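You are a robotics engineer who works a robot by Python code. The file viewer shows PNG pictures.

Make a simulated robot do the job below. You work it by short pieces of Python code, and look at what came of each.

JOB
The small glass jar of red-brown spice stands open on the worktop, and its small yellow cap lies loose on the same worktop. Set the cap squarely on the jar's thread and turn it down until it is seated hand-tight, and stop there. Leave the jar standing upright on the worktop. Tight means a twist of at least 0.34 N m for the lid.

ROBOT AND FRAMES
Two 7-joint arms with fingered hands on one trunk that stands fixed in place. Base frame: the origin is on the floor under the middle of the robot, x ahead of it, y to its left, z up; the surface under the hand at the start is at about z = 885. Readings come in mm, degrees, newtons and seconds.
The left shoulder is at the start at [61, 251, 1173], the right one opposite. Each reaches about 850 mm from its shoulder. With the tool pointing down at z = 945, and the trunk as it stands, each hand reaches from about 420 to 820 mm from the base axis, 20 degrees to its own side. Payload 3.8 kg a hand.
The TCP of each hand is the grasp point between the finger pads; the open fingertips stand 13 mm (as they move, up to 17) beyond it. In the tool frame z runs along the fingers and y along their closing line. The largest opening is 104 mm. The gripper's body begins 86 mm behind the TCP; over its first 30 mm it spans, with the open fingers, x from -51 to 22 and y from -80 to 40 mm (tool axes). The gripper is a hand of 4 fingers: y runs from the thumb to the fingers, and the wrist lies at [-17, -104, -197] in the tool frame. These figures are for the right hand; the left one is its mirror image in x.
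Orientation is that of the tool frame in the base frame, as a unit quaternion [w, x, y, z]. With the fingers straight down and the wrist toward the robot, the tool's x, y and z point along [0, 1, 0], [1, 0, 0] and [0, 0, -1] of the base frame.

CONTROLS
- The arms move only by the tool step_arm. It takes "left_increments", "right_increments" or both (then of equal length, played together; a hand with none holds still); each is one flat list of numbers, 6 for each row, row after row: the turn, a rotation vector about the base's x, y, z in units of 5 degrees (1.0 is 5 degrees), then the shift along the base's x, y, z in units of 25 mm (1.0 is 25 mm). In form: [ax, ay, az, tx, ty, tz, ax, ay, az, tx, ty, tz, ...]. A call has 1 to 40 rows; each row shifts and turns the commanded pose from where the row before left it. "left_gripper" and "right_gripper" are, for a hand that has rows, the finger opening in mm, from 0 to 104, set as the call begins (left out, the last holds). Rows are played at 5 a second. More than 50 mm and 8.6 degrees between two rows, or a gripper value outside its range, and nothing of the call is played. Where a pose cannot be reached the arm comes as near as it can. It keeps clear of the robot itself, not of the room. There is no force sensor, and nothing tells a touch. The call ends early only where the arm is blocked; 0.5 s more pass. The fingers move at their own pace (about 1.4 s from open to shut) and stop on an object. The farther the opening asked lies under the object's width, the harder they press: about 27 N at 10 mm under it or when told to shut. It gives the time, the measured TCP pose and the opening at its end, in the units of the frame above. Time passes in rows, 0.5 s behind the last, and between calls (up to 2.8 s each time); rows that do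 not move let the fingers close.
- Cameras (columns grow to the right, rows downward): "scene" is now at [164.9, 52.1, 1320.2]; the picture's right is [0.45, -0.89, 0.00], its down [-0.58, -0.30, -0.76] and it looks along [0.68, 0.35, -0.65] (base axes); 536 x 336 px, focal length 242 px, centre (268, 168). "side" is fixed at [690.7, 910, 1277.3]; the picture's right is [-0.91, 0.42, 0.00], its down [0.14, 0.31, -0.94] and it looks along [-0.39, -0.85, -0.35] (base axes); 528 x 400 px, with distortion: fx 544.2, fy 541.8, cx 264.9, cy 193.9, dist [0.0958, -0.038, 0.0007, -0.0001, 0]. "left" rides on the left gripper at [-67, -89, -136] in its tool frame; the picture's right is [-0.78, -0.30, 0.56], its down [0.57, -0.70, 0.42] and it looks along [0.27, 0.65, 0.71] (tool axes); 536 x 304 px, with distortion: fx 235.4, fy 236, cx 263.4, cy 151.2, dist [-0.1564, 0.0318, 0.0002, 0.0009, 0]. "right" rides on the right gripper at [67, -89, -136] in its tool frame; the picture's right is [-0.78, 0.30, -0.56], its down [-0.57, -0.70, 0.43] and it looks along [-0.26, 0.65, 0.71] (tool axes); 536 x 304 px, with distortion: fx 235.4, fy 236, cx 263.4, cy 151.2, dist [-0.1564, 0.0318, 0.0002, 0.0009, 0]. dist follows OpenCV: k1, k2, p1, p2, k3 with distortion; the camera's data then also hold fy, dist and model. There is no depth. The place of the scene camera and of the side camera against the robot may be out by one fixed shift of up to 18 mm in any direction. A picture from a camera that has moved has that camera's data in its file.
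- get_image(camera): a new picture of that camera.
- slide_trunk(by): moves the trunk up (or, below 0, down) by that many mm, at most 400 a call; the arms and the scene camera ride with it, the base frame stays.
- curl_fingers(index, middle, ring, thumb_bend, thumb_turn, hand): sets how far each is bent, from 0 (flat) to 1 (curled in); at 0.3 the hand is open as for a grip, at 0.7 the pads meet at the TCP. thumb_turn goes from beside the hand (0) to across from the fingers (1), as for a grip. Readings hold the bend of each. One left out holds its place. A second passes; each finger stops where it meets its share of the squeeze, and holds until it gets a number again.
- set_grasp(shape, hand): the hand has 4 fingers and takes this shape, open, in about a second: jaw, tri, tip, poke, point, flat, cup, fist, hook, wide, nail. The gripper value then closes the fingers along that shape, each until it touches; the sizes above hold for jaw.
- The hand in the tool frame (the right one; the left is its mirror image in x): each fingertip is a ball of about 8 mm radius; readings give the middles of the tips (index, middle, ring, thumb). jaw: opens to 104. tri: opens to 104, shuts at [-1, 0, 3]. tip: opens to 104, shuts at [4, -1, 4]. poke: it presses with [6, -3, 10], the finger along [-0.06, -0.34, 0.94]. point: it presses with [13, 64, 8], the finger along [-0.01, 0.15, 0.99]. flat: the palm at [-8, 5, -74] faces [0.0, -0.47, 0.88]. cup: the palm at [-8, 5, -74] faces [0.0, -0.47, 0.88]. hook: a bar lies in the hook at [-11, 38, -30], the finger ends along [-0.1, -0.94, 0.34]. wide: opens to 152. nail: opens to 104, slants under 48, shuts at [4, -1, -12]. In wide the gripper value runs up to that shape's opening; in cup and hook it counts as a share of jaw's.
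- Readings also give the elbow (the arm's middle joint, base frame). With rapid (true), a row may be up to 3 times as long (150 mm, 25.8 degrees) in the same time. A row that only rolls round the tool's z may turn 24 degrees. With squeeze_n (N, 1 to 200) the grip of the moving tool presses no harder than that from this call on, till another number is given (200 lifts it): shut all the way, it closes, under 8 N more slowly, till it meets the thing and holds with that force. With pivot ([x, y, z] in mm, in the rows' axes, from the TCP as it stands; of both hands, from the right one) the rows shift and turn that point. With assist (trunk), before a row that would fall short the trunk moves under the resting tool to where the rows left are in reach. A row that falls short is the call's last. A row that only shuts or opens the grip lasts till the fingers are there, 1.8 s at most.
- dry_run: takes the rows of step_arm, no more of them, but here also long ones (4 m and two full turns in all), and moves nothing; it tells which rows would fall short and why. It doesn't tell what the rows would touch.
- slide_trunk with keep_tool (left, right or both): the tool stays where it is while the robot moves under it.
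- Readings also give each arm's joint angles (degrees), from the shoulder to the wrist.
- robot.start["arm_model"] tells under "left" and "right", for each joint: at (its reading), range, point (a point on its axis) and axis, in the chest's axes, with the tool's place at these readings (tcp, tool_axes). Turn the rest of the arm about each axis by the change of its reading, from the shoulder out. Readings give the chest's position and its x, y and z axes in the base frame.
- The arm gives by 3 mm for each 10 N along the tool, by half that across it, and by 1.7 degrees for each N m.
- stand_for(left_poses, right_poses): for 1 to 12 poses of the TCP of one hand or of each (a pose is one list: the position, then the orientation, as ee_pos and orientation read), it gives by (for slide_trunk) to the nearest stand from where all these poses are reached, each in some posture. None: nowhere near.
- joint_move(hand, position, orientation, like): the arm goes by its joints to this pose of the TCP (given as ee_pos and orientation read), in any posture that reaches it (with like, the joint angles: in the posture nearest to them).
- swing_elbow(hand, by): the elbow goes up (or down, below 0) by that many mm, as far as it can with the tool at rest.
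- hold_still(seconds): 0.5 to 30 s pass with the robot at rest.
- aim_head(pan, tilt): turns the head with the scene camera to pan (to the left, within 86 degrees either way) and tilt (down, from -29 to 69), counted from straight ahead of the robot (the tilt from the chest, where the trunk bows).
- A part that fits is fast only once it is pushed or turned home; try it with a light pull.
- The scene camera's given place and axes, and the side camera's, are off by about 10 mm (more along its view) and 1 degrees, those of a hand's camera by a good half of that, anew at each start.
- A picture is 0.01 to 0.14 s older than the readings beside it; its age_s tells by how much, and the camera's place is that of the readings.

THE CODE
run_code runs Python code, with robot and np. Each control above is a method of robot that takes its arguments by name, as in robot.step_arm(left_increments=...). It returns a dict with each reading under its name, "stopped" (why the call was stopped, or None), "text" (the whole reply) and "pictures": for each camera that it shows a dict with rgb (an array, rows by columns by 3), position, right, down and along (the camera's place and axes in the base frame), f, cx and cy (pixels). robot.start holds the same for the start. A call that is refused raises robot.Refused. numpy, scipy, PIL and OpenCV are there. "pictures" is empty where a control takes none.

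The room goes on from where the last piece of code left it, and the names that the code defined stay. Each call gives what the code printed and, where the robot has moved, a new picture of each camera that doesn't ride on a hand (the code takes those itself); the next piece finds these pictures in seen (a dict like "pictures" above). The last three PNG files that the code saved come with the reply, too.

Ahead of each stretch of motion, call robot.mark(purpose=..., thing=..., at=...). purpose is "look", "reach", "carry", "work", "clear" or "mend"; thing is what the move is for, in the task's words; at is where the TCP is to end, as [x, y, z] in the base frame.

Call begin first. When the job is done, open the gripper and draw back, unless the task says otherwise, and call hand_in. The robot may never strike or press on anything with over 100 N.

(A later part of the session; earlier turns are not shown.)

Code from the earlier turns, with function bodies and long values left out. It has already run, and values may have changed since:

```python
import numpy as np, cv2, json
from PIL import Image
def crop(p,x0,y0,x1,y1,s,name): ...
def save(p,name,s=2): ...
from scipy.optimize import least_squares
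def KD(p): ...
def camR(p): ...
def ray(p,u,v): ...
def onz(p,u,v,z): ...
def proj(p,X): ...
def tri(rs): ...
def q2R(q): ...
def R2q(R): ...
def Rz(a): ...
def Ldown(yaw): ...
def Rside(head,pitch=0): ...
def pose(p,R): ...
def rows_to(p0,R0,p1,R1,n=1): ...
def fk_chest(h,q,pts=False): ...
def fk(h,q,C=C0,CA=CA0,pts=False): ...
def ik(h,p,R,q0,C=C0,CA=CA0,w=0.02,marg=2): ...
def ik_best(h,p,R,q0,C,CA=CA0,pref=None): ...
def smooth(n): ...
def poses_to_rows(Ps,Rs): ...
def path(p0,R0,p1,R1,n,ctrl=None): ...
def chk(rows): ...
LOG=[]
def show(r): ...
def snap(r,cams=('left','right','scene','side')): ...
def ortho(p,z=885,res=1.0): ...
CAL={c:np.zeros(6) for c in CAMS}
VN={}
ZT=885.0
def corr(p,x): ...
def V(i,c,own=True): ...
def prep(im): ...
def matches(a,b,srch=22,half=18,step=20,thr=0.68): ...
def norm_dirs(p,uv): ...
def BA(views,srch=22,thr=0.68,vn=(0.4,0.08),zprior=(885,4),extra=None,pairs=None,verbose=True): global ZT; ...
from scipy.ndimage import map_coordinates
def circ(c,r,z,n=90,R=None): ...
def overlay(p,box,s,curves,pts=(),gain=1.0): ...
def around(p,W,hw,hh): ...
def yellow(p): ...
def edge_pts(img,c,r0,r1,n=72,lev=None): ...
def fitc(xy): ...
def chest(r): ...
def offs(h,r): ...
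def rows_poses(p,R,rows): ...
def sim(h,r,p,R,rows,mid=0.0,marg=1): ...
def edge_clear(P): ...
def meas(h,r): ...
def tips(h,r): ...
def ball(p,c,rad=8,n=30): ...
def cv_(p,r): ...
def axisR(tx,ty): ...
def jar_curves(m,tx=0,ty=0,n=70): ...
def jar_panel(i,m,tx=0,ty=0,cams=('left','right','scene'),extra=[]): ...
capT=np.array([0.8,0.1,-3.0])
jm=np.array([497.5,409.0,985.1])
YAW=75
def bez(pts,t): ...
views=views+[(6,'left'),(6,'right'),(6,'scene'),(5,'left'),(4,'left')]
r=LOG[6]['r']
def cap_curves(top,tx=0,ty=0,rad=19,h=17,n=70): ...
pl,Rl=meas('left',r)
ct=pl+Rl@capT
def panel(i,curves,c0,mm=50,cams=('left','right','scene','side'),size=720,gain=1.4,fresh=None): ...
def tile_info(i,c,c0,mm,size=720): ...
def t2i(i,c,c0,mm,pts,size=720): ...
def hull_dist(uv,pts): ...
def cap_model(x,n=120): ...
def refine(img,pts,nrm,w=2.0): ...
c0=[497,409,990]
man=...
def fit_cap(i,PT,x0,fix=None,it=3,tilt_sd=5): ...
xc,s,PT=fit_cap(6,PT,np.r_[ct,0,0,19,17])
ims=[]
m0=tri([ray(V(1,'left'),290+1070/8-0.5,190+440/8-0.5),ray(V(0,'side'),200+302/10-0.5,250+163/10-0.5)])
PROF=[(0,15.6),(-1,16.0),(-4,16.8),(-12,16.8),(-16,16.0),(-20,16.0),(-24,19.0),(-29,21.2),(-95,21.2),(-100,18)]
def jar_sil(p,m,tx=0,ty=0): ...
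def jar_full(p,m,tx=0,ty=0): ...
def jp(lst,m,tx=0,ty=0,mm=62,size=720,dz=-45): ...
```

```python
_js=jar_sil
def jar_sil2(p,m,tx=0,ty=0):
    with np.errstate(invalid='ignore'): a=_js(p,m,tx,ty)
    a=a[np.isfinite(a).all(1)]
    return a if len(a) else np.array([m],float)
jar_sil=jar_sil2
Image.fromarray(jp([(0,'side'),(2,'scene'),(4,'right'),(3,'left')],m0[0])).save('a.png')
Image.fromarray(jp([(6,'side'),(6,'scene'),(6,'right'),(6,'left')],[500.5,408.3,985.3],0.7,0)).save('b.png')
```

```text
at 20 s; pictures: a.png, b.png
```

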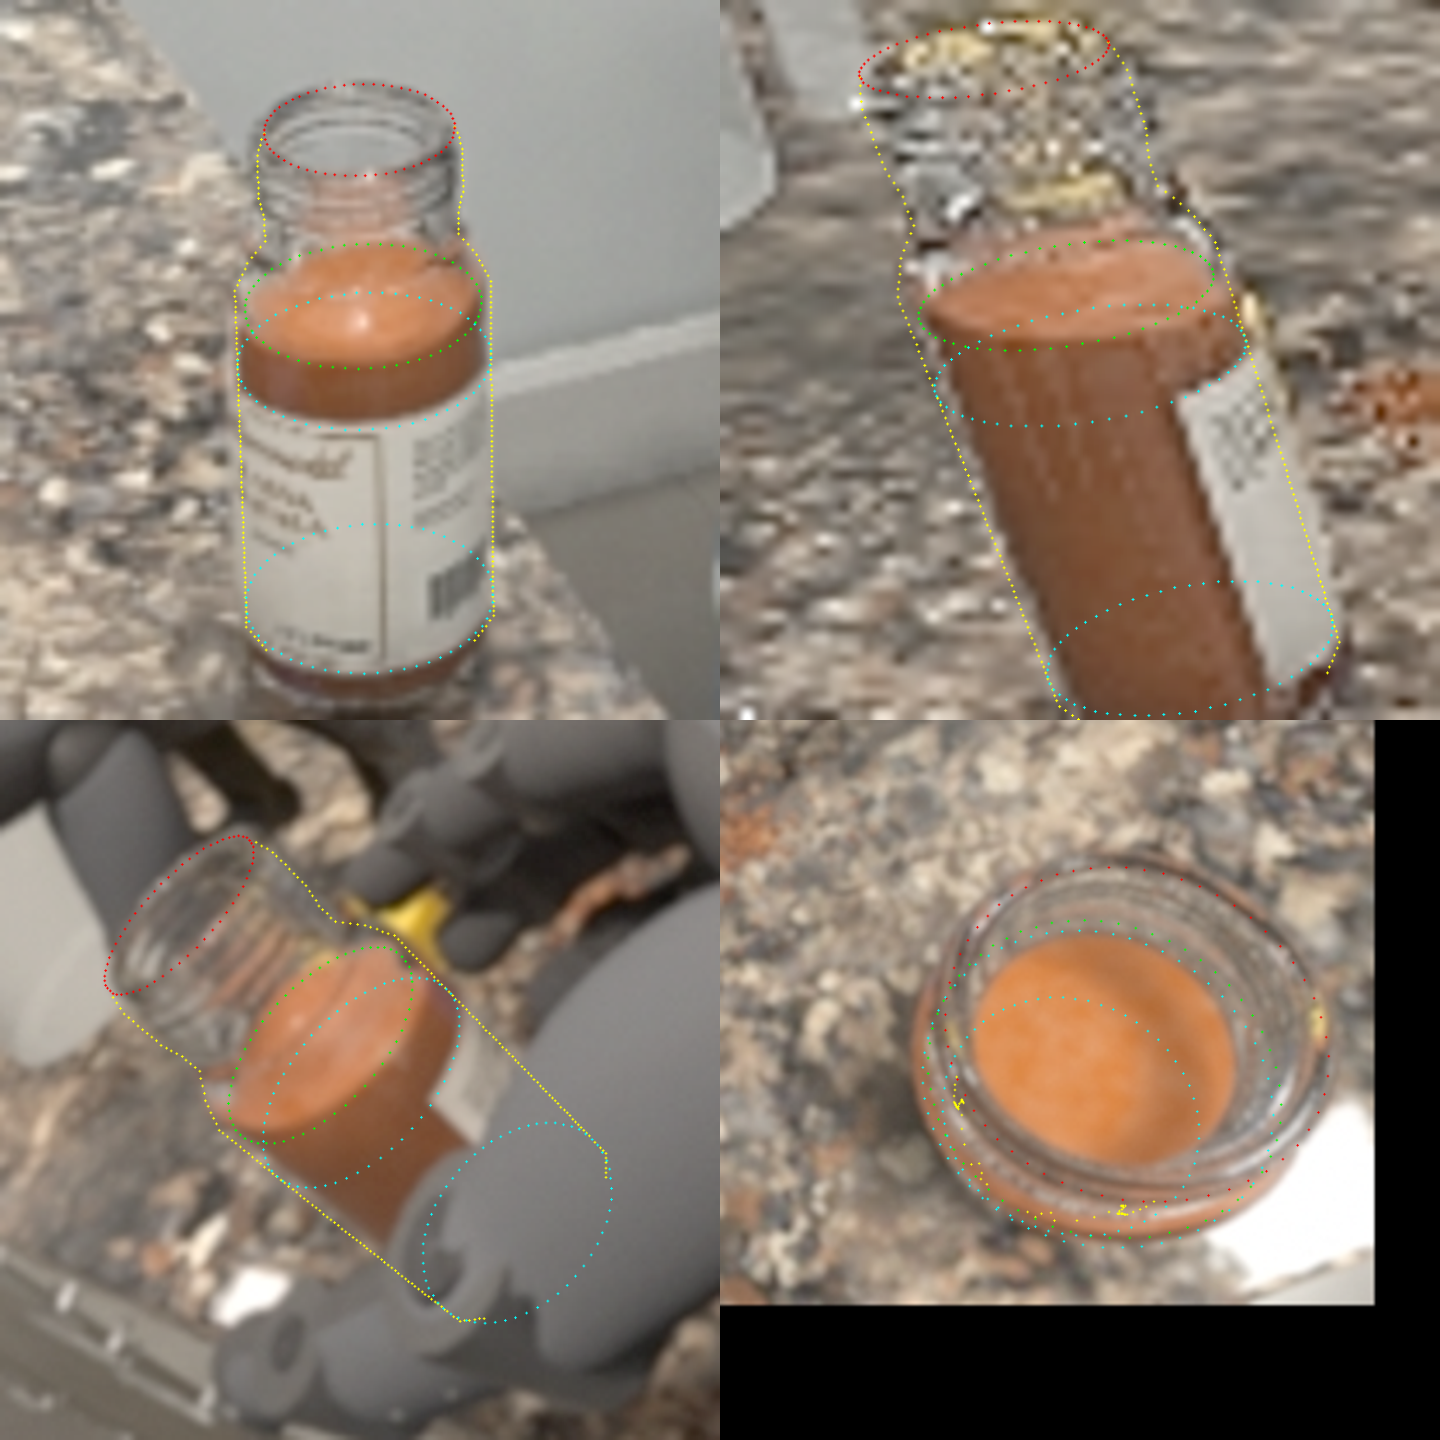

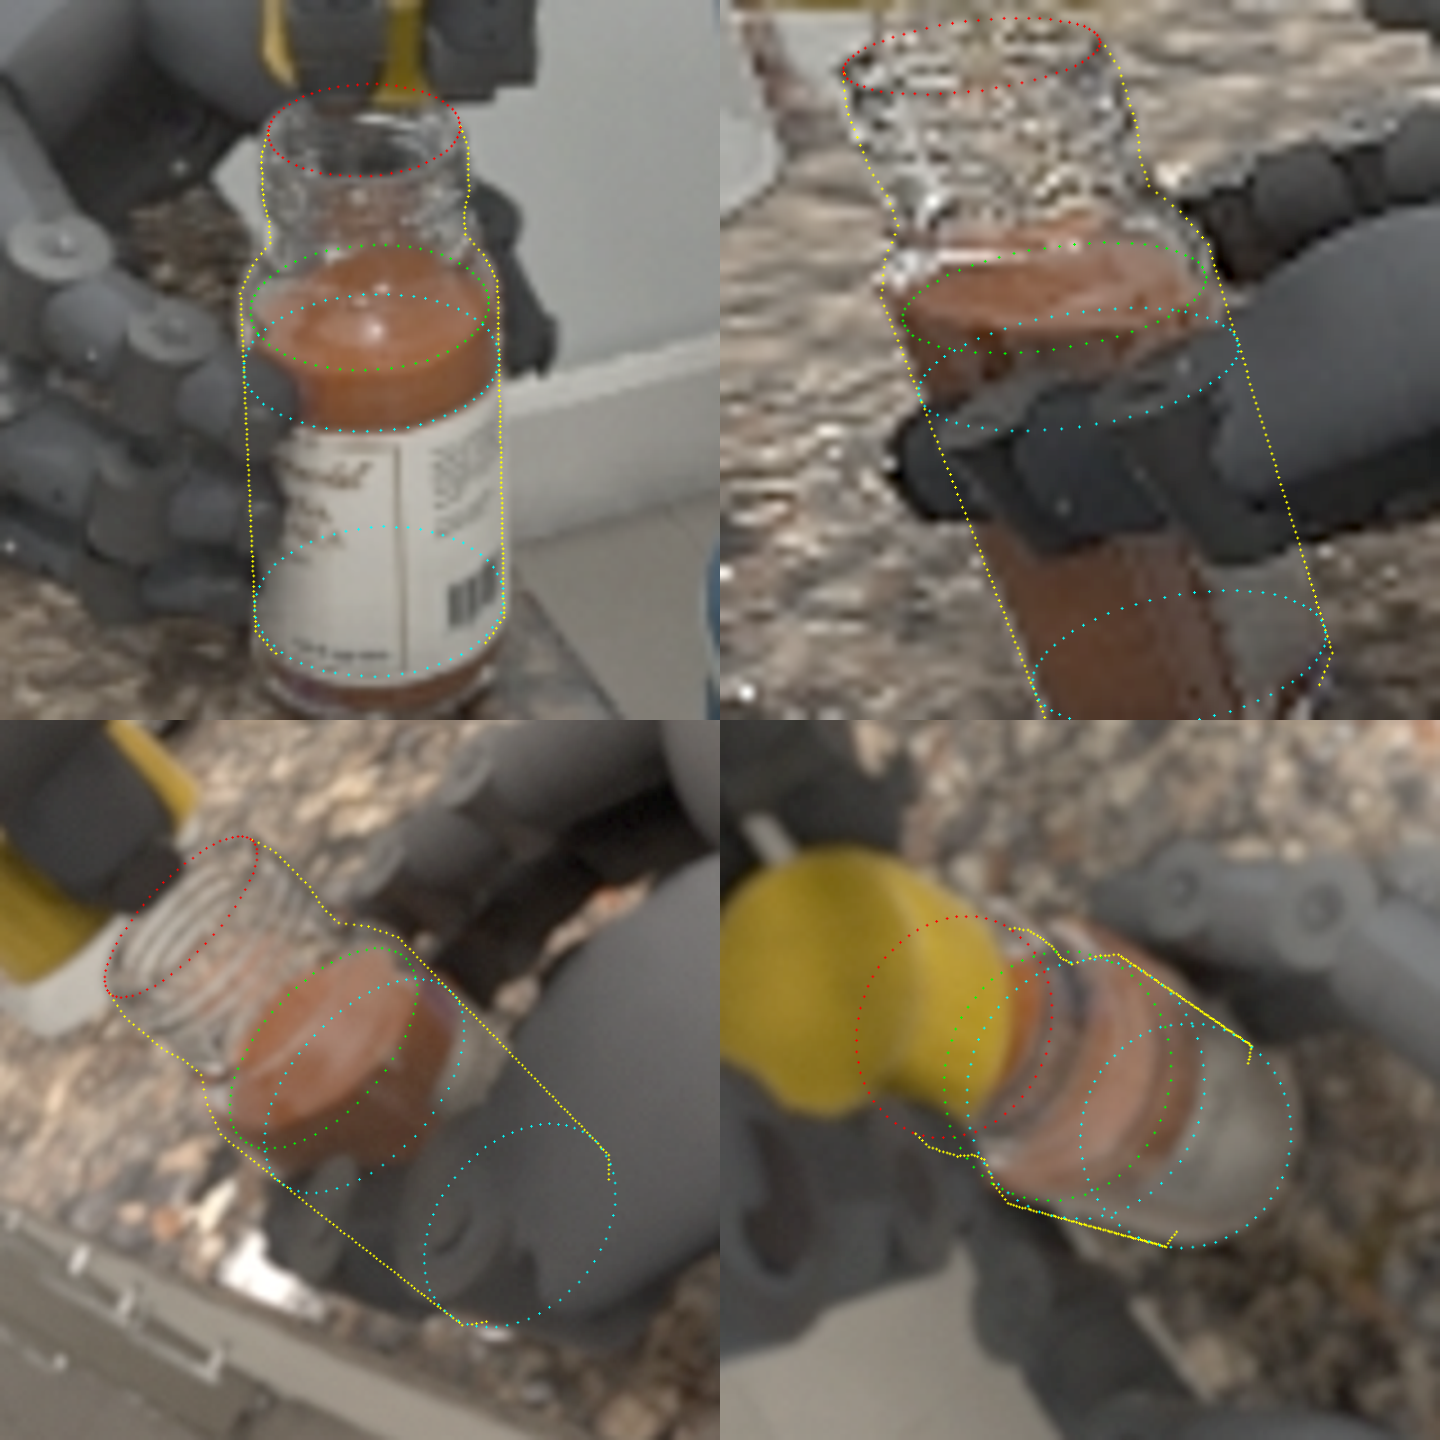

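```python
def redness(p):
    a=p['rgb'].astype(float); return (a[...,0]-a[...,2])/(a[...,0]+a[...,2]+20)*200
def bright(p): return p['rgb'].astype(float)[...,0]
def arc(p,m,tx,ty,h,rad,angs):
    R=axisR(tx,ty);a=R[:,2];c=np.array(m)+h*a;v=p['position']-c;v=v-a*(v@a);v/=np.linalg.norm(v);w=np.cross(a,v)
    an=np.radians(np.array(angs,float))[:,None];return c+rad*(np.cos(an)*v+np.sin(an)*w)
def sil(p,m,tx,ty,hs,rad,side):
    R=axisR(tx,ty);a=R[:,2];out=[]
    for h in hs:
        c=np.array(m)+h*a;v=p['position']-c;v=v-a*(v@a);dn=np.linalg.norm(v);v/=dn;w=np.cross(a,v);cs=rad/dn
        out.append(c+rad*(cs*v+side*np.sqrt(1-cs*cs)*w))
    return np.array(out)
# shape: h_label_top,h_label_bot,h_spice,r_spice,r_body
def feat(p,kind,arg,pose_,sh):
    m,tx,ty=pose_[:3],pose_[3],pose_[4]
    if kind=='lt': W=arc(p,m,tx,ty,sh[0],sh[4],arg);W2=arc(p,m,tx,ty,sh[0],sh[4],np.array(arg)+1);W3=W-[0,0,1]
    if kind=='lb': W=arc(p,m,tx,ty,sh[1],sh[4],arg);W2=arc(p,m,tx,ty,sh[1],sh[4],np.array(arg)+1);W3=W+[0,0,1]
    if kind=='sp': W=arc(p,m,tx,ty,sh[2],sh[3],arg);W2=arc(p,m,tx,ty,sh[2],sh[3],np.array(arg)+1);W3=W-[0,0,1]
    if kind in('sl','sr'):
        sd=-1 if kind=='sl' else 1
        W=sil(p,m,tx,ty,arg,sh[3],sd);W2=sil(p,m,tx,ty,np.array(arg)+1,sh[3],sd);W3=sil(p,m,tx,ty,arg,sh[3]+1,sd)
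    u=proj(p,W);t=proj(p,W2)-u;t/=np.linalg.norm(t,axis=1)[:,None];n=np.c_[t[:,1],-t[:,0]];n*=np.sign(((proj(p,W3)-u)*n).sum(1))[:,None]
    return u,n
A_=lambda a,b,n=8:list(np.linspace(a,b,n))
FE=[(0,'side','lt',A_(-55,60)),(0,'side','lb',A_(-55,60)),(0,'side','sp',A_(-50,45)),(0,'side','sl',A_(-35,-40,3)),(0,'side','sr',A_(-35,-40,3)),
(2,'scene','sp',A_(-60,50)),(2,'scene','sl',A_(-38,-90)),(2,'scene','lt',A_(35,60,3)),(2,'scene','lb',A_(35,60,3)),
(4,'right','sp',A_(-60,55)),(4,'right','sl',A_(-38,-62)),(4,'right','lt',A_(35,60,3)),(4,'right','sr',A_(-36,-40,3)),
(0,'left','sp',A_(-60,60)),(0,'left','sr',A_(-38,-85)),
(6,'side','lt',A_(-20,60)),(6,'side','lb',A_(-55,60)),(6,'side','sp',A_(-30,45)),(6,'side','sr',A_(-35,-40,3)),
(6,'scene','sp',A_(-60,30)),(6,'scene','sl',A_(-68,-90,5)),(6,'scene','sl',A_(-35,-39,2)),
(6,'right','sp',A_(-60,55)),(6,'right','sl',A_(-35,-42,3)),(6,'right','lt',A_(35,60,3)),(6,'right','sr',A_(-36,-40,3)),
(6,'left','lt',A_(-10,55)),(6,'left','sp',A_(-50,50))]
x=np.r_[m0[0][:2],502.2,412.5,985.2,1.2,1.2,-42,-90.5,-32,19.7,21.2]
def parts(x,i): return (np.r_[x[2:7]] if i==6 else np.r_[x[:2],985.2,0,0]),x[7:]
for it in range(4):
    OB=[]
    for i,c,k,arg in FE:
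        p=V(i,c);u,n=feat(p,k,arg,*parts(x,i))
        OB.append(refine(bright(p) if k=='sp' else redness(p),u,n,2.0 if it<2 else 1.3))
    def f(x):
        out=[]
        for (i,c,k,arg),o in zip(FE,OB):
            p=V(i,c);u,n=feat(p,k,arg,*parts(x,i));sc=np.linalg.norm(x[2:5]-p['position'])/p['f']
            out.append(((o-u)*n).sum(1)*sc/0.5)
        out.append((x[:2]-m0[0][:2])/0.3); out.append([(x[4]-985.3)/0.5,(x[11]-21.2)/0.3])
        return np.concatenate(out)
    s=least_squares(f,x,loss='soft_l1');x=s.x
print(x);print(np.sqrt(np.diag(np.linalg.inv(s.jac.T@s.jac))))
k0=0
for fe,o in zip(FE,OB): print(fe[:3],s.fun[k0:k0+len(o)]*0.5);k0+=len(o)
xj=x.copy()
Image.fromarray(jp([(6,'side'),(6,'scene'),(6,'right'),(6,'left')],xj[2:5],xj[5],xj[6])).save('b.png')
```

```text
[507.52 413.19 501.93 411.89 985.94   1.48   0.83 -41.74 -91.26 -32.12
  19.45  21.61]
[0.17 0.14 0.31 0.26 0.21 0.41 0.45 0.35 0.36 0.19 0.12 0.34]
(0, 'side', 'lt') [ 0.18  0.19 -0.03 -0.14 -0.02 -0.24 -0.35 -0.57]
(0, 'side', 'lb') [-0.17 -0.17  0.16 -0.07  0.26  0.25  0.25  0.35]
(0, 'side', 'sp') [ 0.87  0.43  0.1  -0.23  0.11  0.22 -0.11 -0.55]
(0, 'side', 'sl') [-0.68  0.65  0.54]
(0, 'side', 'sr') [0.58 0.36 0.47]
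(2, 'scene', 'sp') [-2.12 -1.76 -0.68 -0.32  0.76  1.29  2.37  2.37]
(2, 'scene', 'sl') [-0.16  0.02  0.56  0.38  1.1   0.2   0.56  0.02]
(2, 'scene', 'lt') [1.1  1.09 0.9 ]
(2, 'scene', 'lb') [-0.    0.18 -0.53]
(4, 'right', 'sp') [-0.86 -0.86 -0.51  0.18  0.8   0.93  0.93  0.92]
(4, 'right', 'sl') [0.23 0.23 0.37 0.16 0.16 0.1  0.16 0.09]
(4, 'right', 'lt') [-0.06 -0.07 -0.15]
(4, 'right', 'sr') [-0.91 -0.91 -0.91]
(0, 'left', 'sp') [-0.92 -1.37 -1.98 -1.66 -1.35 -0.57  0.67 -0.57]
(0, 'left', 'sr') [ 0.65  0.03 -0.28 -0.28 -0.43 -0.43 -0.59 -0.13]
(6, 'side', 'lt') [ 0.01 -0.43 -0.21 -0.1  -0.32 -0.43 -0.44 -0.56]
(6, 'side', 'lb') [-0.67 -0.23 -0.22  0.   -0.11  0.23 -0.09  0.36]
(6, 'side', 'sp') [ 0.8   0.36  0.14 -0.08  0.59  0.48  0.14 -0.08]
(6, 'side', 'sr') [0.67 0.22 0.44]
(6, 'scene', 'sp') [-2.26 -2.08 -1.18 -0.64  0.08  0.98  1.87 -1.  ]
(6, 'scene', 'sl') [ 0.87 -0.2  -0.03 -0.39 -0.21]
(6, 'scene', 'sl') [-0.    0.35]
(6, 'right', 'sp') [-0.71 -0.22  0.13  0.97  0.97 -0.84  0.96  0.95]
(6, 'right', 'sl') [0.21 0.35 0.28]
(6, 'right', 'lt') [ 0.94 -0.87 -0.88]
(6, 'right', 'sr') [-0.47 -0.4  -0.89]
(6, 'left', 'lt') [ 0.92  1.09  0.84  0.67  0.83  0.66  0.16 -0.5 ]
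(6, 'left', 'sp') [-0.36 -0.44  0.13 -0.36 -0.45 -0.46 -0.55 -0.89]
at 20 s; pictures: b.png
```

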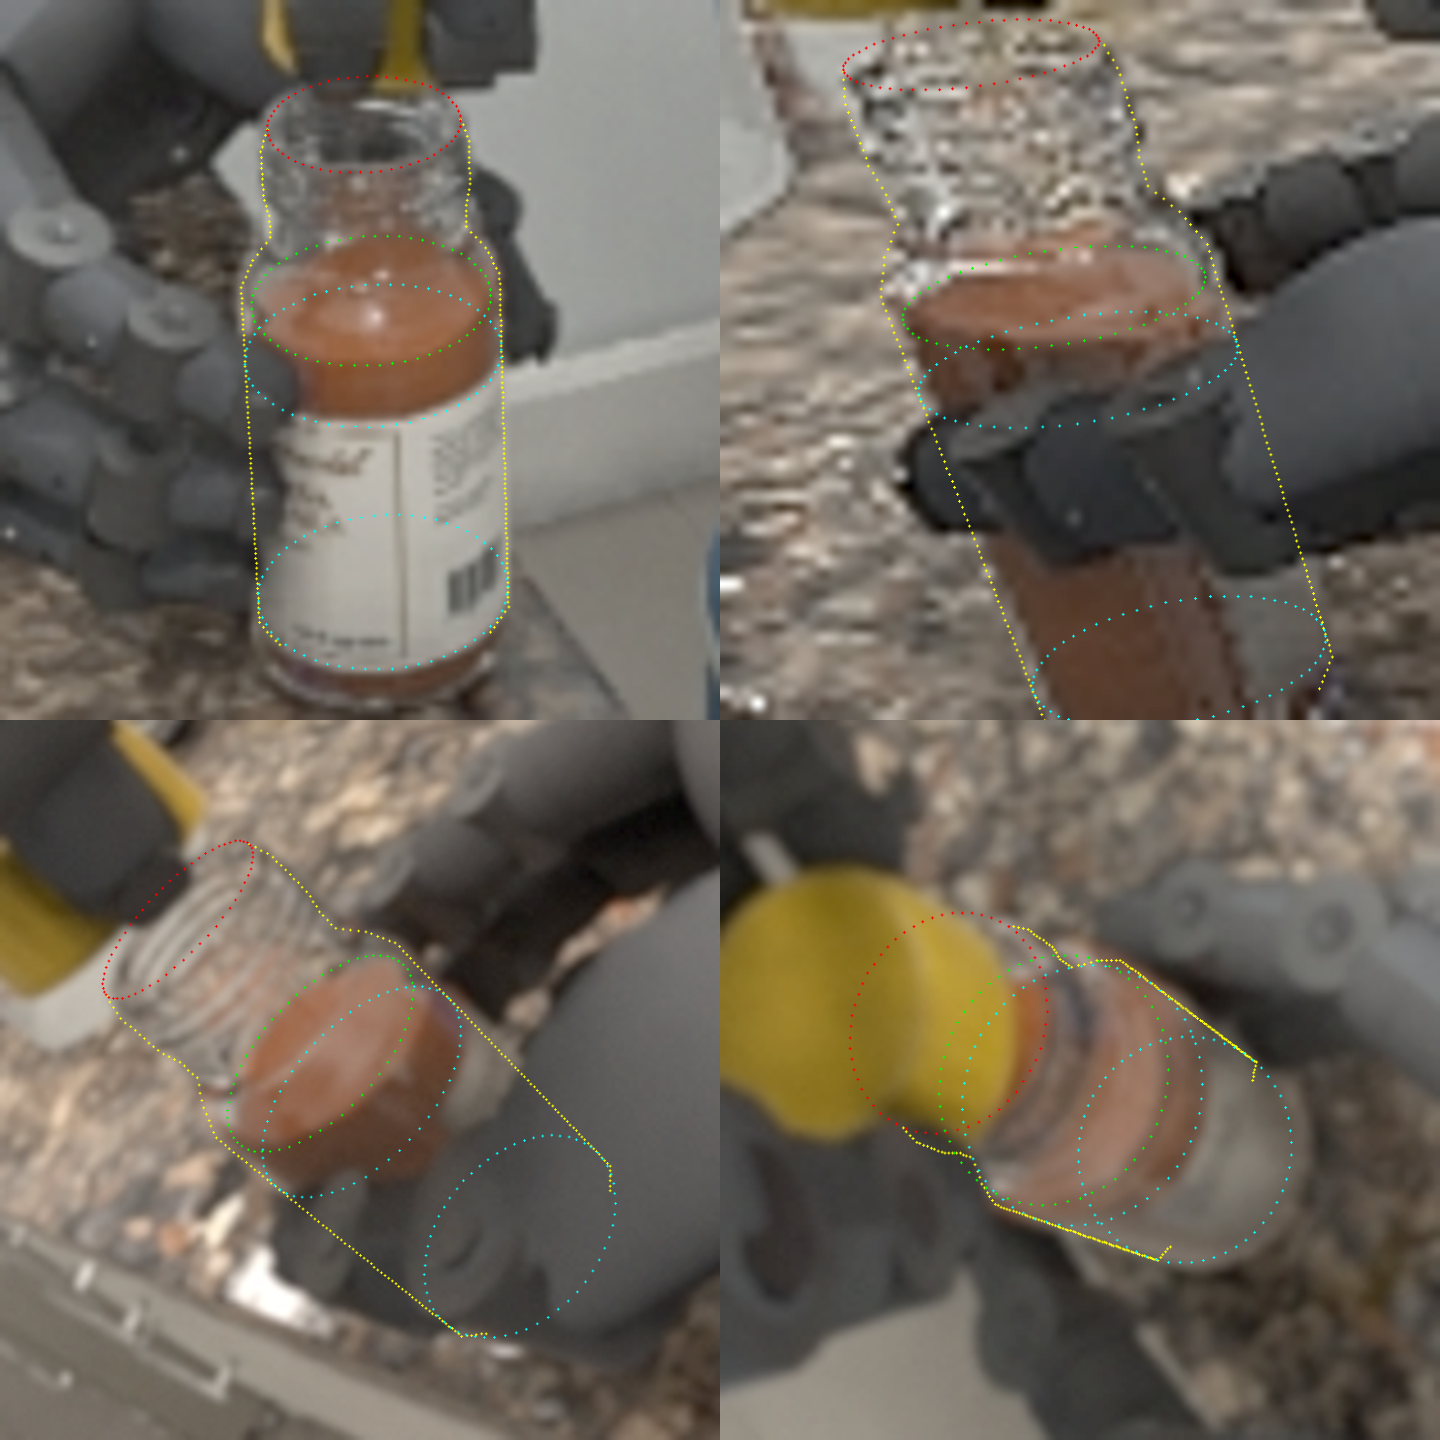

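```python
r=LOG[6]['r']; pl,Rl=meas('left',r)
capT=Rl.T@(xc[:3]-pl); capH=17.2
jm=np.array([502.0,412.2,985.7]); JT=(1.3,0.8); RJ=axisR(*JT); ax=RJ[:,2]
def tcp_for(depth,yaw):   # depth: how far the cap's rim is below the mouth
    R=RJ@Ldown(yaw); top=jm+ax*(capH-depth); return top-R@capT,R
p1,R1=tcp_for(-1.0,YAW); print(pl,p1)
lr=path(pl,Ldown(YAW),p1,R1,4,ctrl=[[p1[0],p1[1],pl[2]-3]])
robot.mark(purpose='carry',thing='yellow cap',at=[float(a) for a in tcp_for(11,YAW)[0]])
r=robot.step_arm(left_increments=lr); show(r); d=snap(r)
pl,Rl=meas('left',r); ct=pl+Rl@capT; a=-Rl[:,2]; print('cap top',ct,'rim',ct-a*capH,'tilt',np.degrees(a[:2]))
tl=np.degrees(a[:2])
Image.fromarray(panel(-1,cap_curves(ct,*tl,19.1,capH)+jar_curves(jm,*JT)[:2],jm,mm=40)).save('a.png')
Image.fromarray(panel(-1,[],jm,mm=40)).save('b.png')
```

```text
[ 495.5  407.5 1011.7] [501.37 411.92 999.66]
t 21.0
stopped None
left_ee_pos [503.7, 412.5, 999.7]
left_orientation [-0.011, 0.13, 0.991, -0.008]
left_opening 26.3
left_bend [0.59, 0.59, 1.0, 0.6, 1.0]
left_fingertips [[-8.9, 22.2, 4.6], [11.3, 21.1, 3.9], [29.8, -4.4, -64.1], [-0.1, -24.4, 3.0]]
left_joint angles [6.0, 132.5, 33.0, 110.1, 100.3, -102.3, 108.3]
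left_elbow [207.2, 476.7, 1186.8]
right_ee_pos [504.4, 410.2, 939.8]
right_orientation [-0.497, 0.478, 0.613, 0.386]
right_opening 30.0
right_bend [0.59, 0.59, 0.59, 0.6, 1.0]
right_fingertips [[9.3, 21.5, 4.6], [-10.4, 21.7, 3.8], [-31.2, 21.9, 0.4], [0.1, -28.5, 3.3]]
right_joint angles [105.0, -21.3, -87.2, 70.5, -158.0, 27.9, -31.9]
right_elbow [423.3, -107.4, 954.3]
chest position [121.1, 0.9, 973.4]
chest axes [[0.9494, -0.0006, -0.3142], [0.0, 1.0, -0.0019], [0.3142, 0.0018, 0.9494]]
cap top [ 504.74  413.03 1003.93] rim [504.33 412.81 986.74] tilt [1.37 0.75]
at 21 s; pictures: scene, side, a.png, b.png
```

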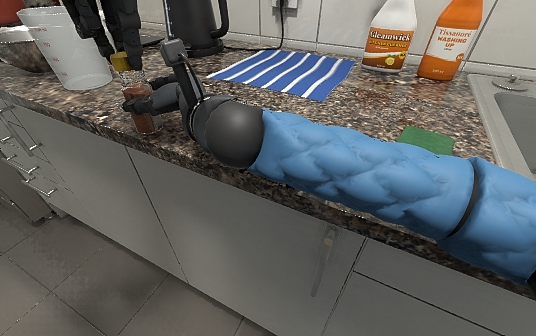

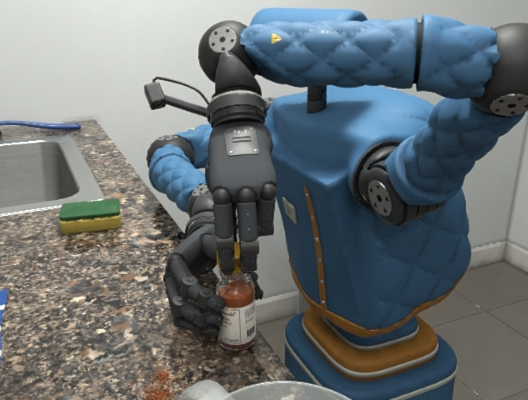

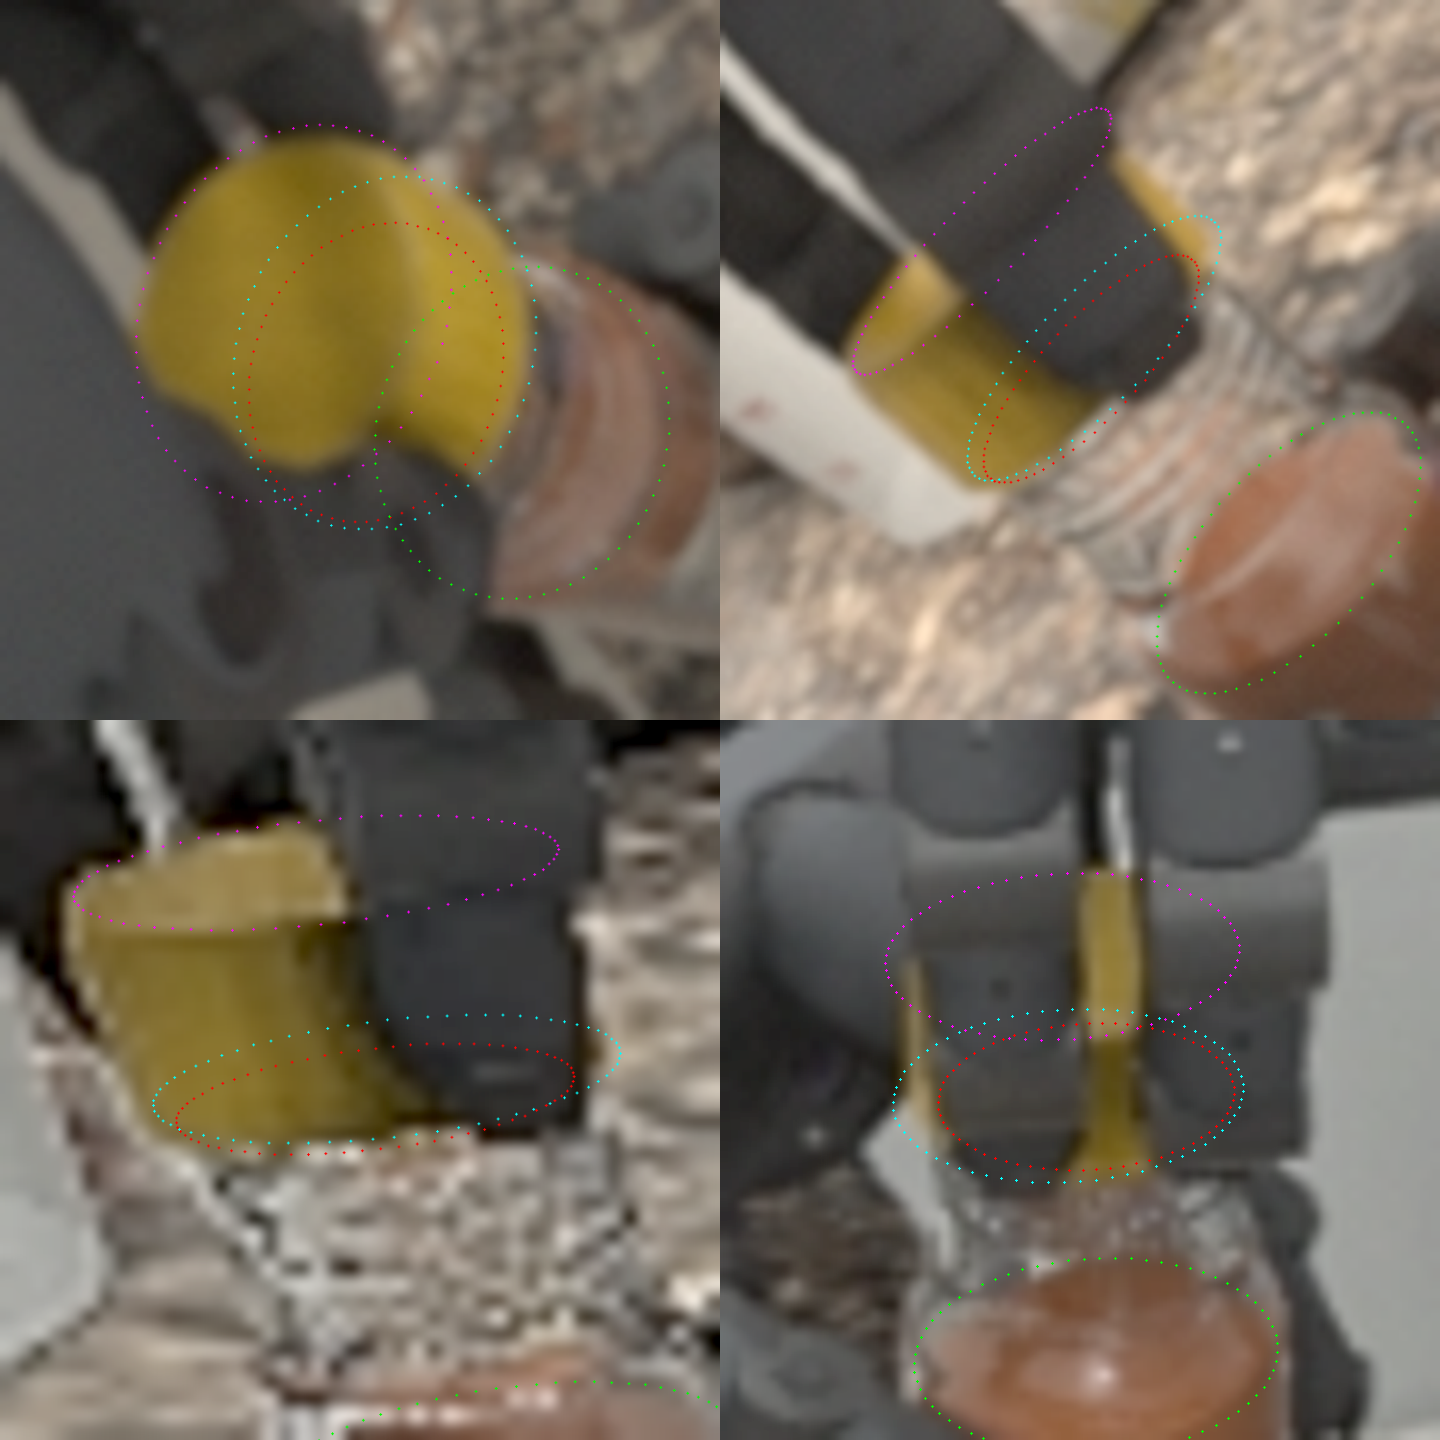

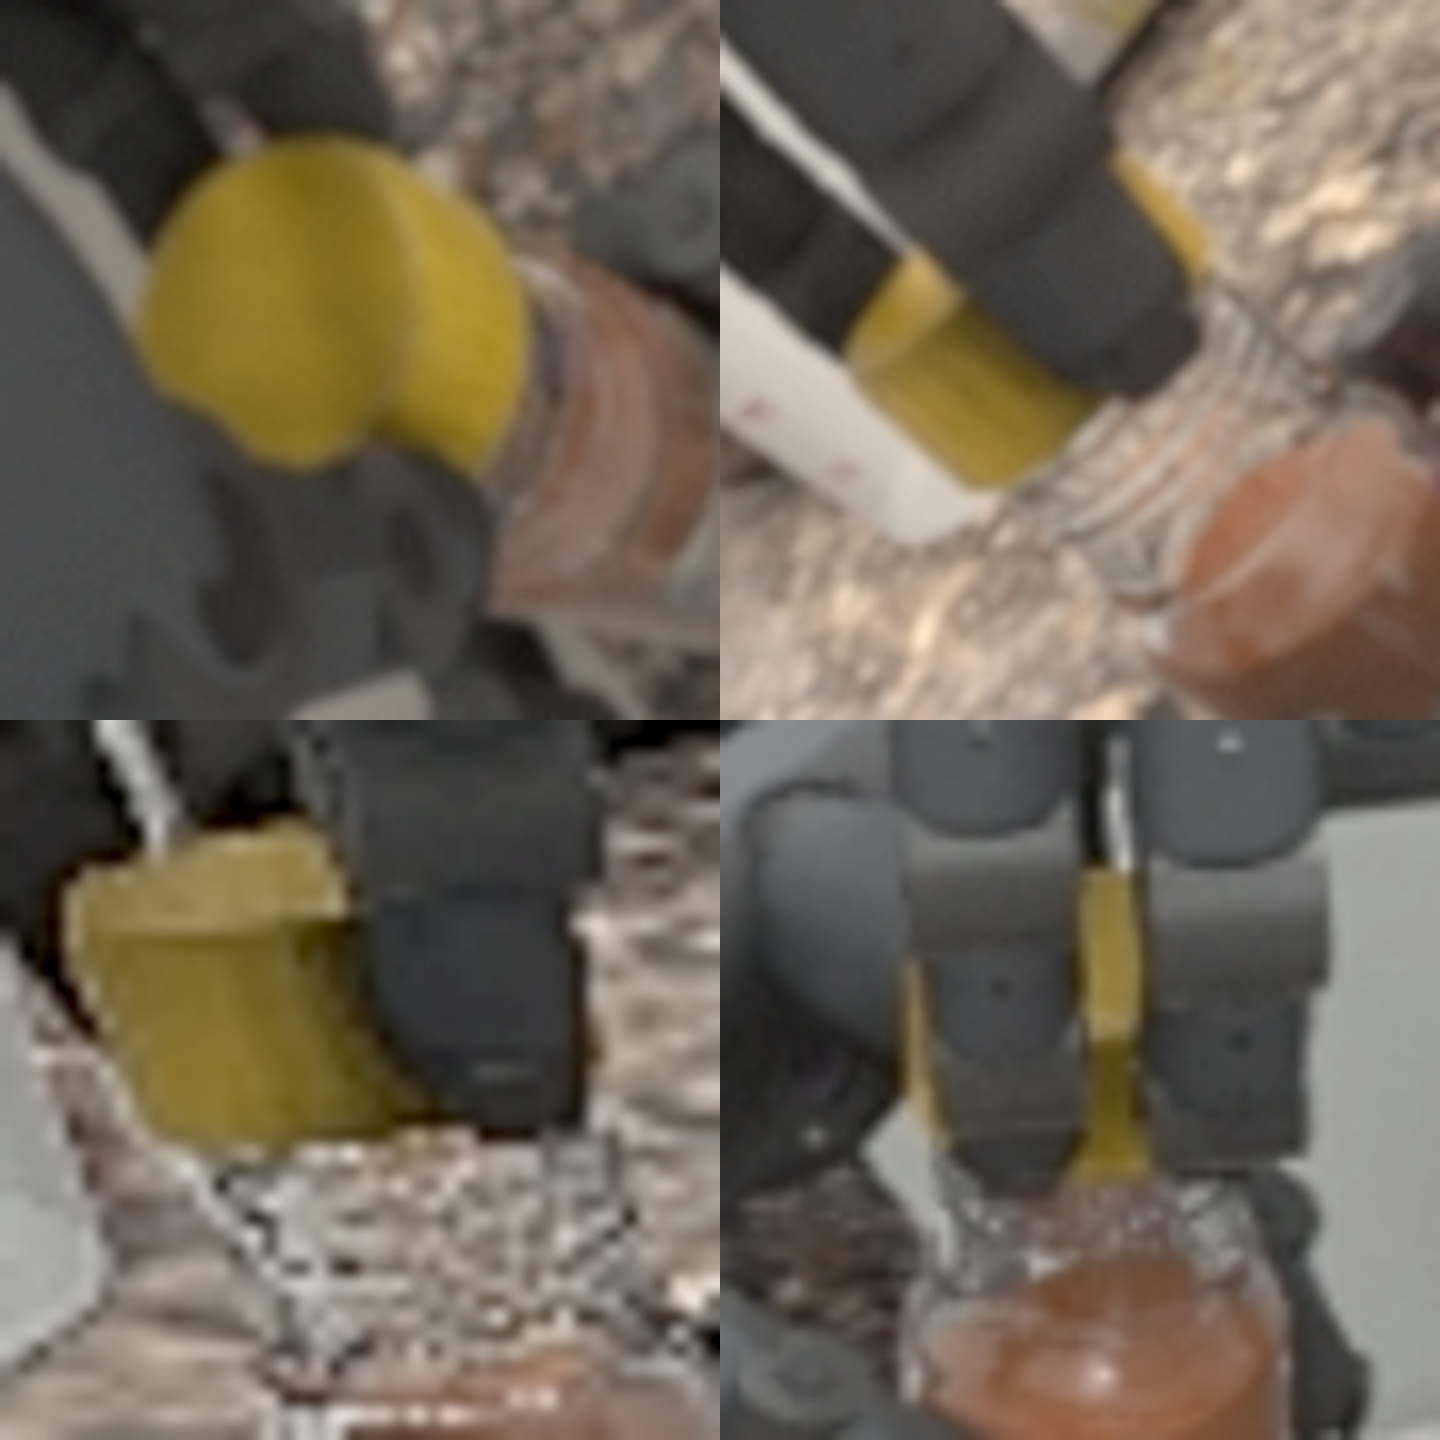

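```python
def auto_cap(i,x0,sectors=None,cams=('left','right','scene','side'),th=14):
    PT={}
    for c in cams:
        p=V(i,c);Y=yellow(p);uv=proj(p,cap_model(x0));h=cv2.convexHull(uv.astype(np.float32))[:,0].astype(float)
        h=np.vstack([h,h[:1]]);L=np.r_[0,np.cumsum(np.linalg.norm(np.diff(h,axis=0),axis=1))];t=np.arange(0,L[-1],2.0)
        pts=np.c_[np.interp(t,L,h[:,0]),np.interp(t,L,h[:,1])];n=hull_dist(uv,pts)[1]
        q=refine(Y,pts,n,2.5);a=q-1.5*n;b=q+1.5*n
        ya=map_coordinates(Y,[a[:,1],a[:,0]],order=1);yb=map_coordinates(Y,[b[:,1],b[:,0]],order=1)
        ok=(ya>38)&(ya-yb>22)&(np.linalg.norm(q-pts,axis=1)<2.3)
        if ok.sum()>0: PT[c]=q[ok]
    return PT
def cap_now(i,x0=None,tilt_sd=0.7):
    r=LOG[i]['r'];pl,Rl=meas('left',r)
    if x0 is None: x0=np.r_[pl+Rl@capT,np.degrees(-Rl[:2,2]),19.13,17.25]
    x=np.array(x0,float)
    for k in range(2):
        PT=auto_cap(i,x); xx=x.copy(); xx[3:5]=x0[3:5]; x,s,_=fit_cap(i,PT,xx,fix=True,it=1,tilt_sd=tilt_sd)
    return x,{c:len(v) for c,v in PT.items()}
print(cap_now(6)); x7=cap_now(7); print(x7); x7=x7[0]
rim=x7[:3]-ax*capH; dlat=(jm+ax*(rim[2]-jm[2]))-rim; dlat[2]=0; print('rim',rim,'correction',dlat)
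pl,Rl=meas('left',LOG[7]['r'])
p2=pl+dlat-ax*13.0
lr=path(pl,Rl,p2,Rl,5,ctrl=[pl+dlat*1.3-ax*2])
if np.linalg.norm(dlat)<2.5:
    r=robot.step_arm(left_increments=lr); show(r); d=snap(r); print('aim',p2)
    x8=cap_now(-1); print(x8); x8=x8[0]
    Image.fromarray(panel(-1,cap_curves(x8[:3],*x8[3:7])+jar_curves(jm,*JT)[1:2],jm,mm=45)).save('a.png')
```

```text
(array([ 496.38,  408.04, 1015.99,   -0.35,    0.67,   19.13,   17.25]), {'left': 56, 'right': 42, 'scene': 23, 'side': 12})
(array([ 503.44,  413.4 , 1004.06,    1.39,    0.67,   19.08,   17.25]), {'left': 57, 'right': 43, 'scene': 22, 'side': 5})
rim [503.05 413.16 986.87] correction [-1.02 -0.94  0.  ]
t 22.3
stopped None
left_ee_pos [501.6, 411.5, 995.8]
left_orientation [-0.007, 0.13, 0.991, -0.008]
left_opening 26.7
left_bend [0.59, 0.59, 1.0, 0.6, 1.0]
left_fingertips [[-8.9, 22.2, 4.6], [11.3, 21.1, 3.9], [29.8, -4.4, -64.1], [-0.1, -24.4, 3.0]]
left_joint angles [5.9, 132.0, 32.8, 111.1, 99.8, -101.7, 109.2]
left_elbow [205.6, 481.0, 1187.1]
right_ee_pos [504.3, 408.4, 938.7]
right_orientation [-0.497, 0.478, 0.612, 0.387]
right_opening 29.8
right_bend [0.59, 0.59, 0.59, 0.6, 1.0]
right_fingertips [[9.3, 21.5, 4.6], [-11.5, 23.2, 3.8], [-31.2, 21.9, 0.4], [0.1, -28.5, 3.3]]
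right_joint angles [104.8, -21.4, -87.3, 70.2, -158.1, 27.7, -31.9]
right_elbow [424.3, -106.0, 954.5]
chest position [120.1, -0.5, 974.8]
chest axes [[0.9499, -0.0003, -0.3126], [0.0, 1.0, -0.001], [0.3126, 0.0009, 0.9499]]
aim [502.38 411.38 986.7 ]
(array([ 501.83,  412.01, 1001.31,    0.98,    2.69,   19.09,   17.24]), {'left': 56, 'right': 40, 'scene': 21, 'side': 3})
at 22 s; pictures: scene, side, a.png
```

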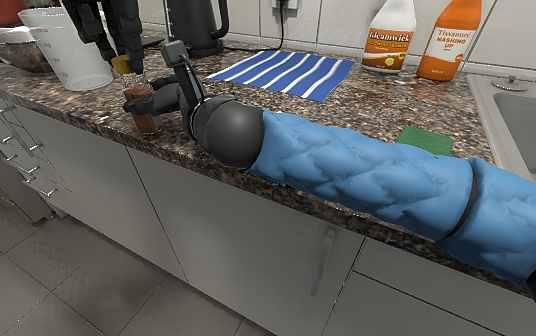

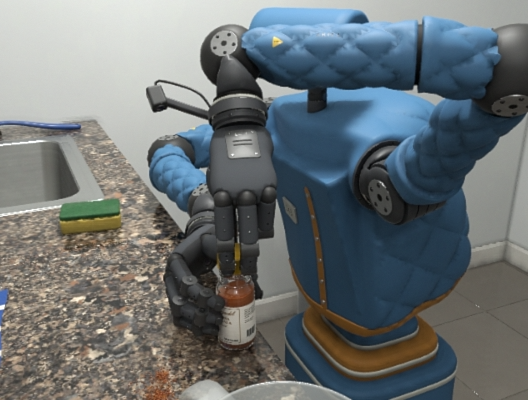

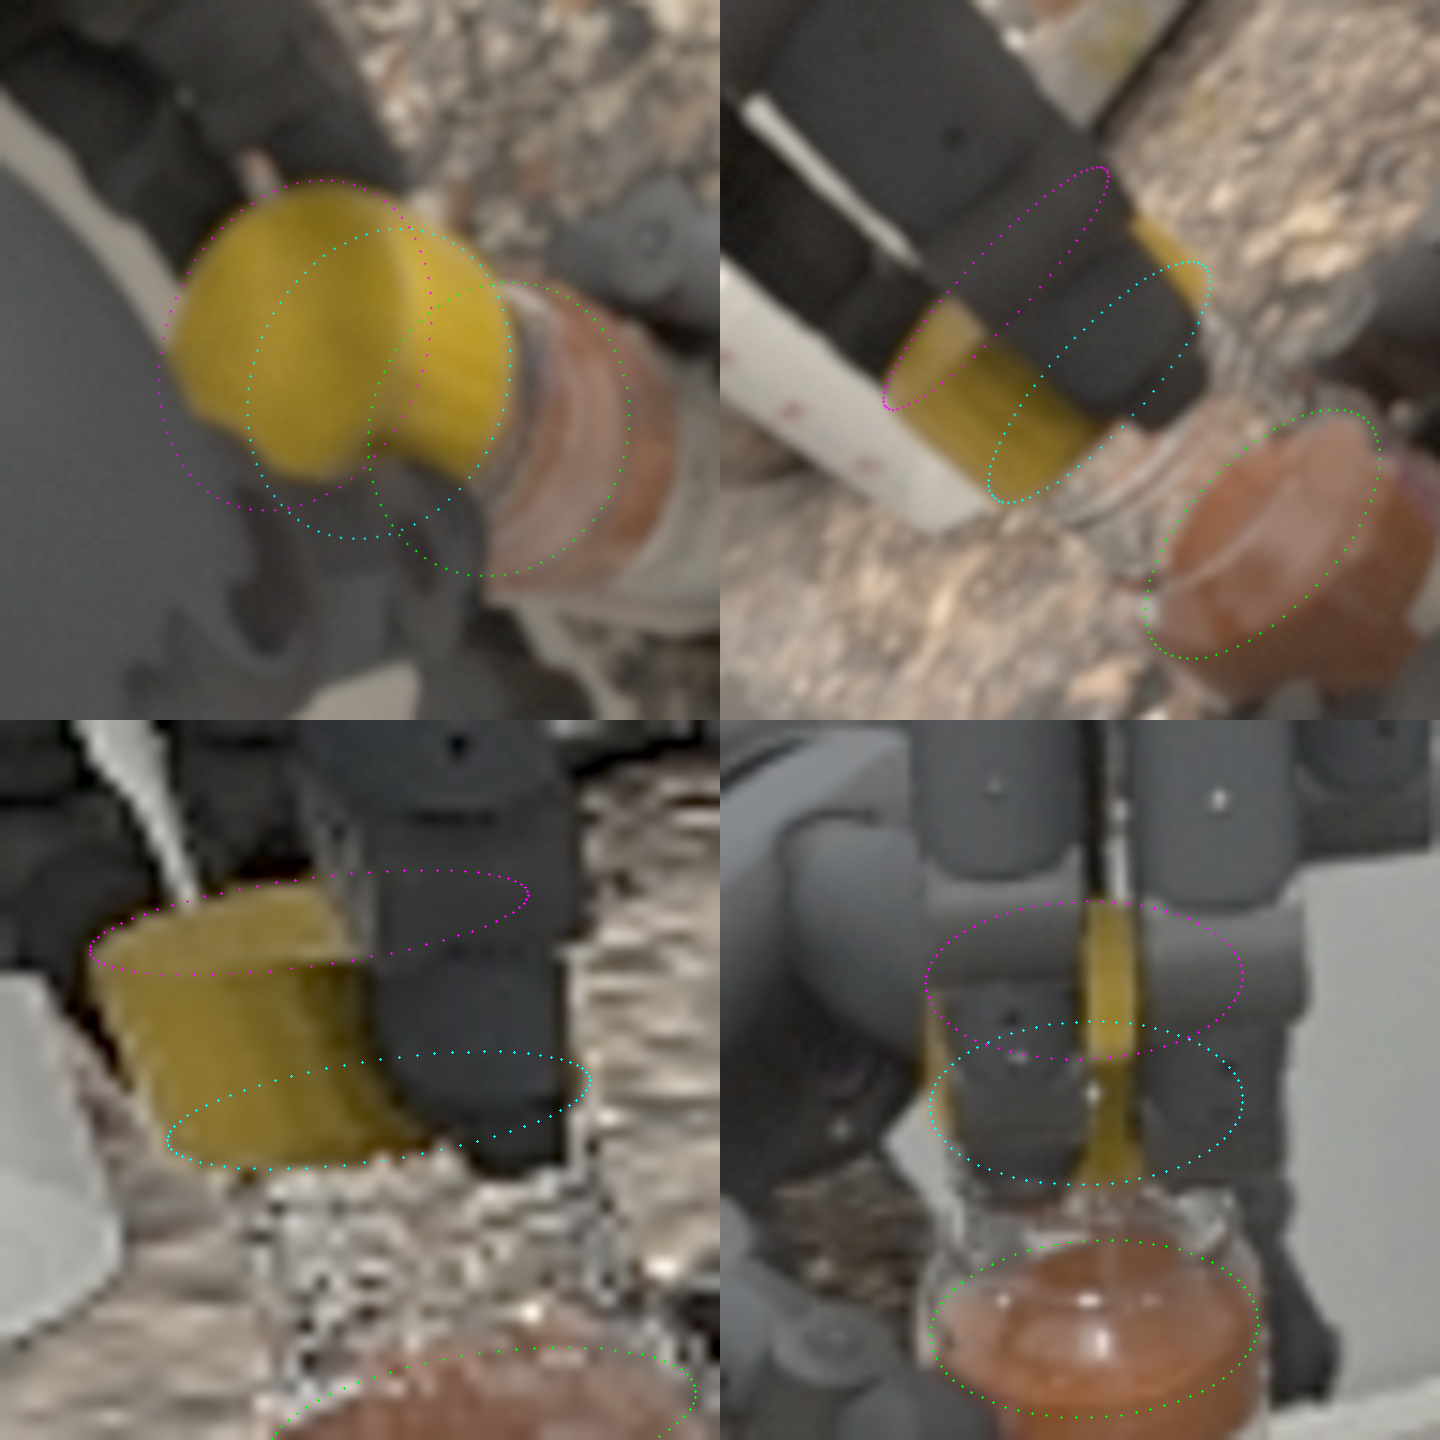

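```python
def fit_view(v,ref=[(1,'left'),(3,'left'),(0,'side'),(0,'right')],sd=(1.0,0.15)):
    # refine one view's own pose against the calibrated reference views
    for it in range(2):
        Wl=[];Dl=[]
        for a in ref:
            m=matches(a,v,srch=6,thr=0.65,step=12)
            if len(m)==0: continue
            pa=V(*a);o=pa['position'];dw=norm_dirs(pa,m[:,:2])@camR(pa).T
            Wl.append(o+dw*((ZT-o[2])/dw[:,2])[:,None]);Dl.append(m[:,2:])
        if not Wl: return None
        W=np.vstack(Wl);uv=np.vstack(Dl)
        def f(x): return np.r_[((proj(corr(LOG[v[0]][v[1]],CAL[v[1]]+x),W)-uv)/0.25).ravel()*min(1,np.sqrt(60/len(W))),x[:3]/sd[0],x[3:]/sd[1]]
        s=least_squares(f,VN.get(v,np.zeros(6)),loss='soft_l1');VN[v]=s.x
    return len(W),s.x
for i in (6,7,8):
    for c in ('left','right','scene'): print(i,c,fit_view((i,c)))
FJ=[fe[1:] for fe in FE if fe[0]==6]
def fit_jar(i,x0,FJ=FJ,sh=None):
    sh=xj[7:] if sh is None else sh; x=np.array(x0,float)
    for it in range(4):
        OB=[]
        for c,k,arg in FJ:
            p=V(i,c);u,n=feat(p,k,arg,x,sh);OB.append(refine(bright(p) if k=='sp' else redness(p),u,n,2.0 if it<2 else 1.5))
        def f(x):
            out=[]
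            for (c,k,arg),o in zip(FJ,OB):
                p=V(i,c);u,n=feat(p,k,arg,x,sh);sc=np.linalg.norm(x[:3]-p['position'])/p['f'];out.append(((o-u)*n).sum(1)*sc/0.5)
            out.append([(x[2]-985.4)/0.5]);return np.concatenate(out)
        x=least_squares(f,x,loss='soft_l1').x
    return x
for i in (6,7,8): print(i,'jar',fit_jar(i,xj[2:7]),'cap',cap_now(i,tilt_sd=5)[0])
ims=[]
for c,mm in (('right',32),('left',32),('side',32)):
    ims.append(np.vstack([panel(i,[],jm,mm=mm,cams=(c,),size=500) for i in (6,7,8)]))
Image.fromarray(np.hstack(ims)).save('a.png')
```

```text
6 left (585, array([-1.48, -0.07, -0.05, -0.02,  0.22, -0.02]))
6 right (348, array([-0.88,  0.14, -0.13, -0.03,  0.23, -0.02]))
6 scene (340, array([-0.43,  0.06, -0.29,  0.  ,  0.04,  0.02]))
7 left (555, array([-1.04,  0.57,  0.17, -0.02,  0.19, -0.02]))
7 right (352, array([-0.88,  0.24, -0.05, -0.02,  0.23, -0.02]))
7 scene (337, array([-0.58,  0.04, -0.21, -0.  ,  0.04,  0.02]))
8 left (571, array([-1.11,  0.01,  0.4 , -0.07,  0.17, -0.03]))
8 right (348, array([-0.88,  0.22, -0.13,  0.07,  0.19,  0.08]))
8 scene (352, array([-0.63, -0.08, -0.23, -0.01,  0.06,  0.02]))
6 jar [501.73 411.97 985.98   1.4    0.82] cap [ 496.02  408.5  1016.26   -0.4     1.3    19.13   17.24]
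7 jar [501.88 412.18 986.02   1.47   1.01] cap [ 502.8   413.2  1004.21    1.19    0.93   19.02   17.25]
8 jar [501.55 410.45 985.57   1.48   0.2 ] cap [ 501.45  412.23 1001.68    0.63    3.26   18.99   17.24]
at 22 s; pictures: a.png
```

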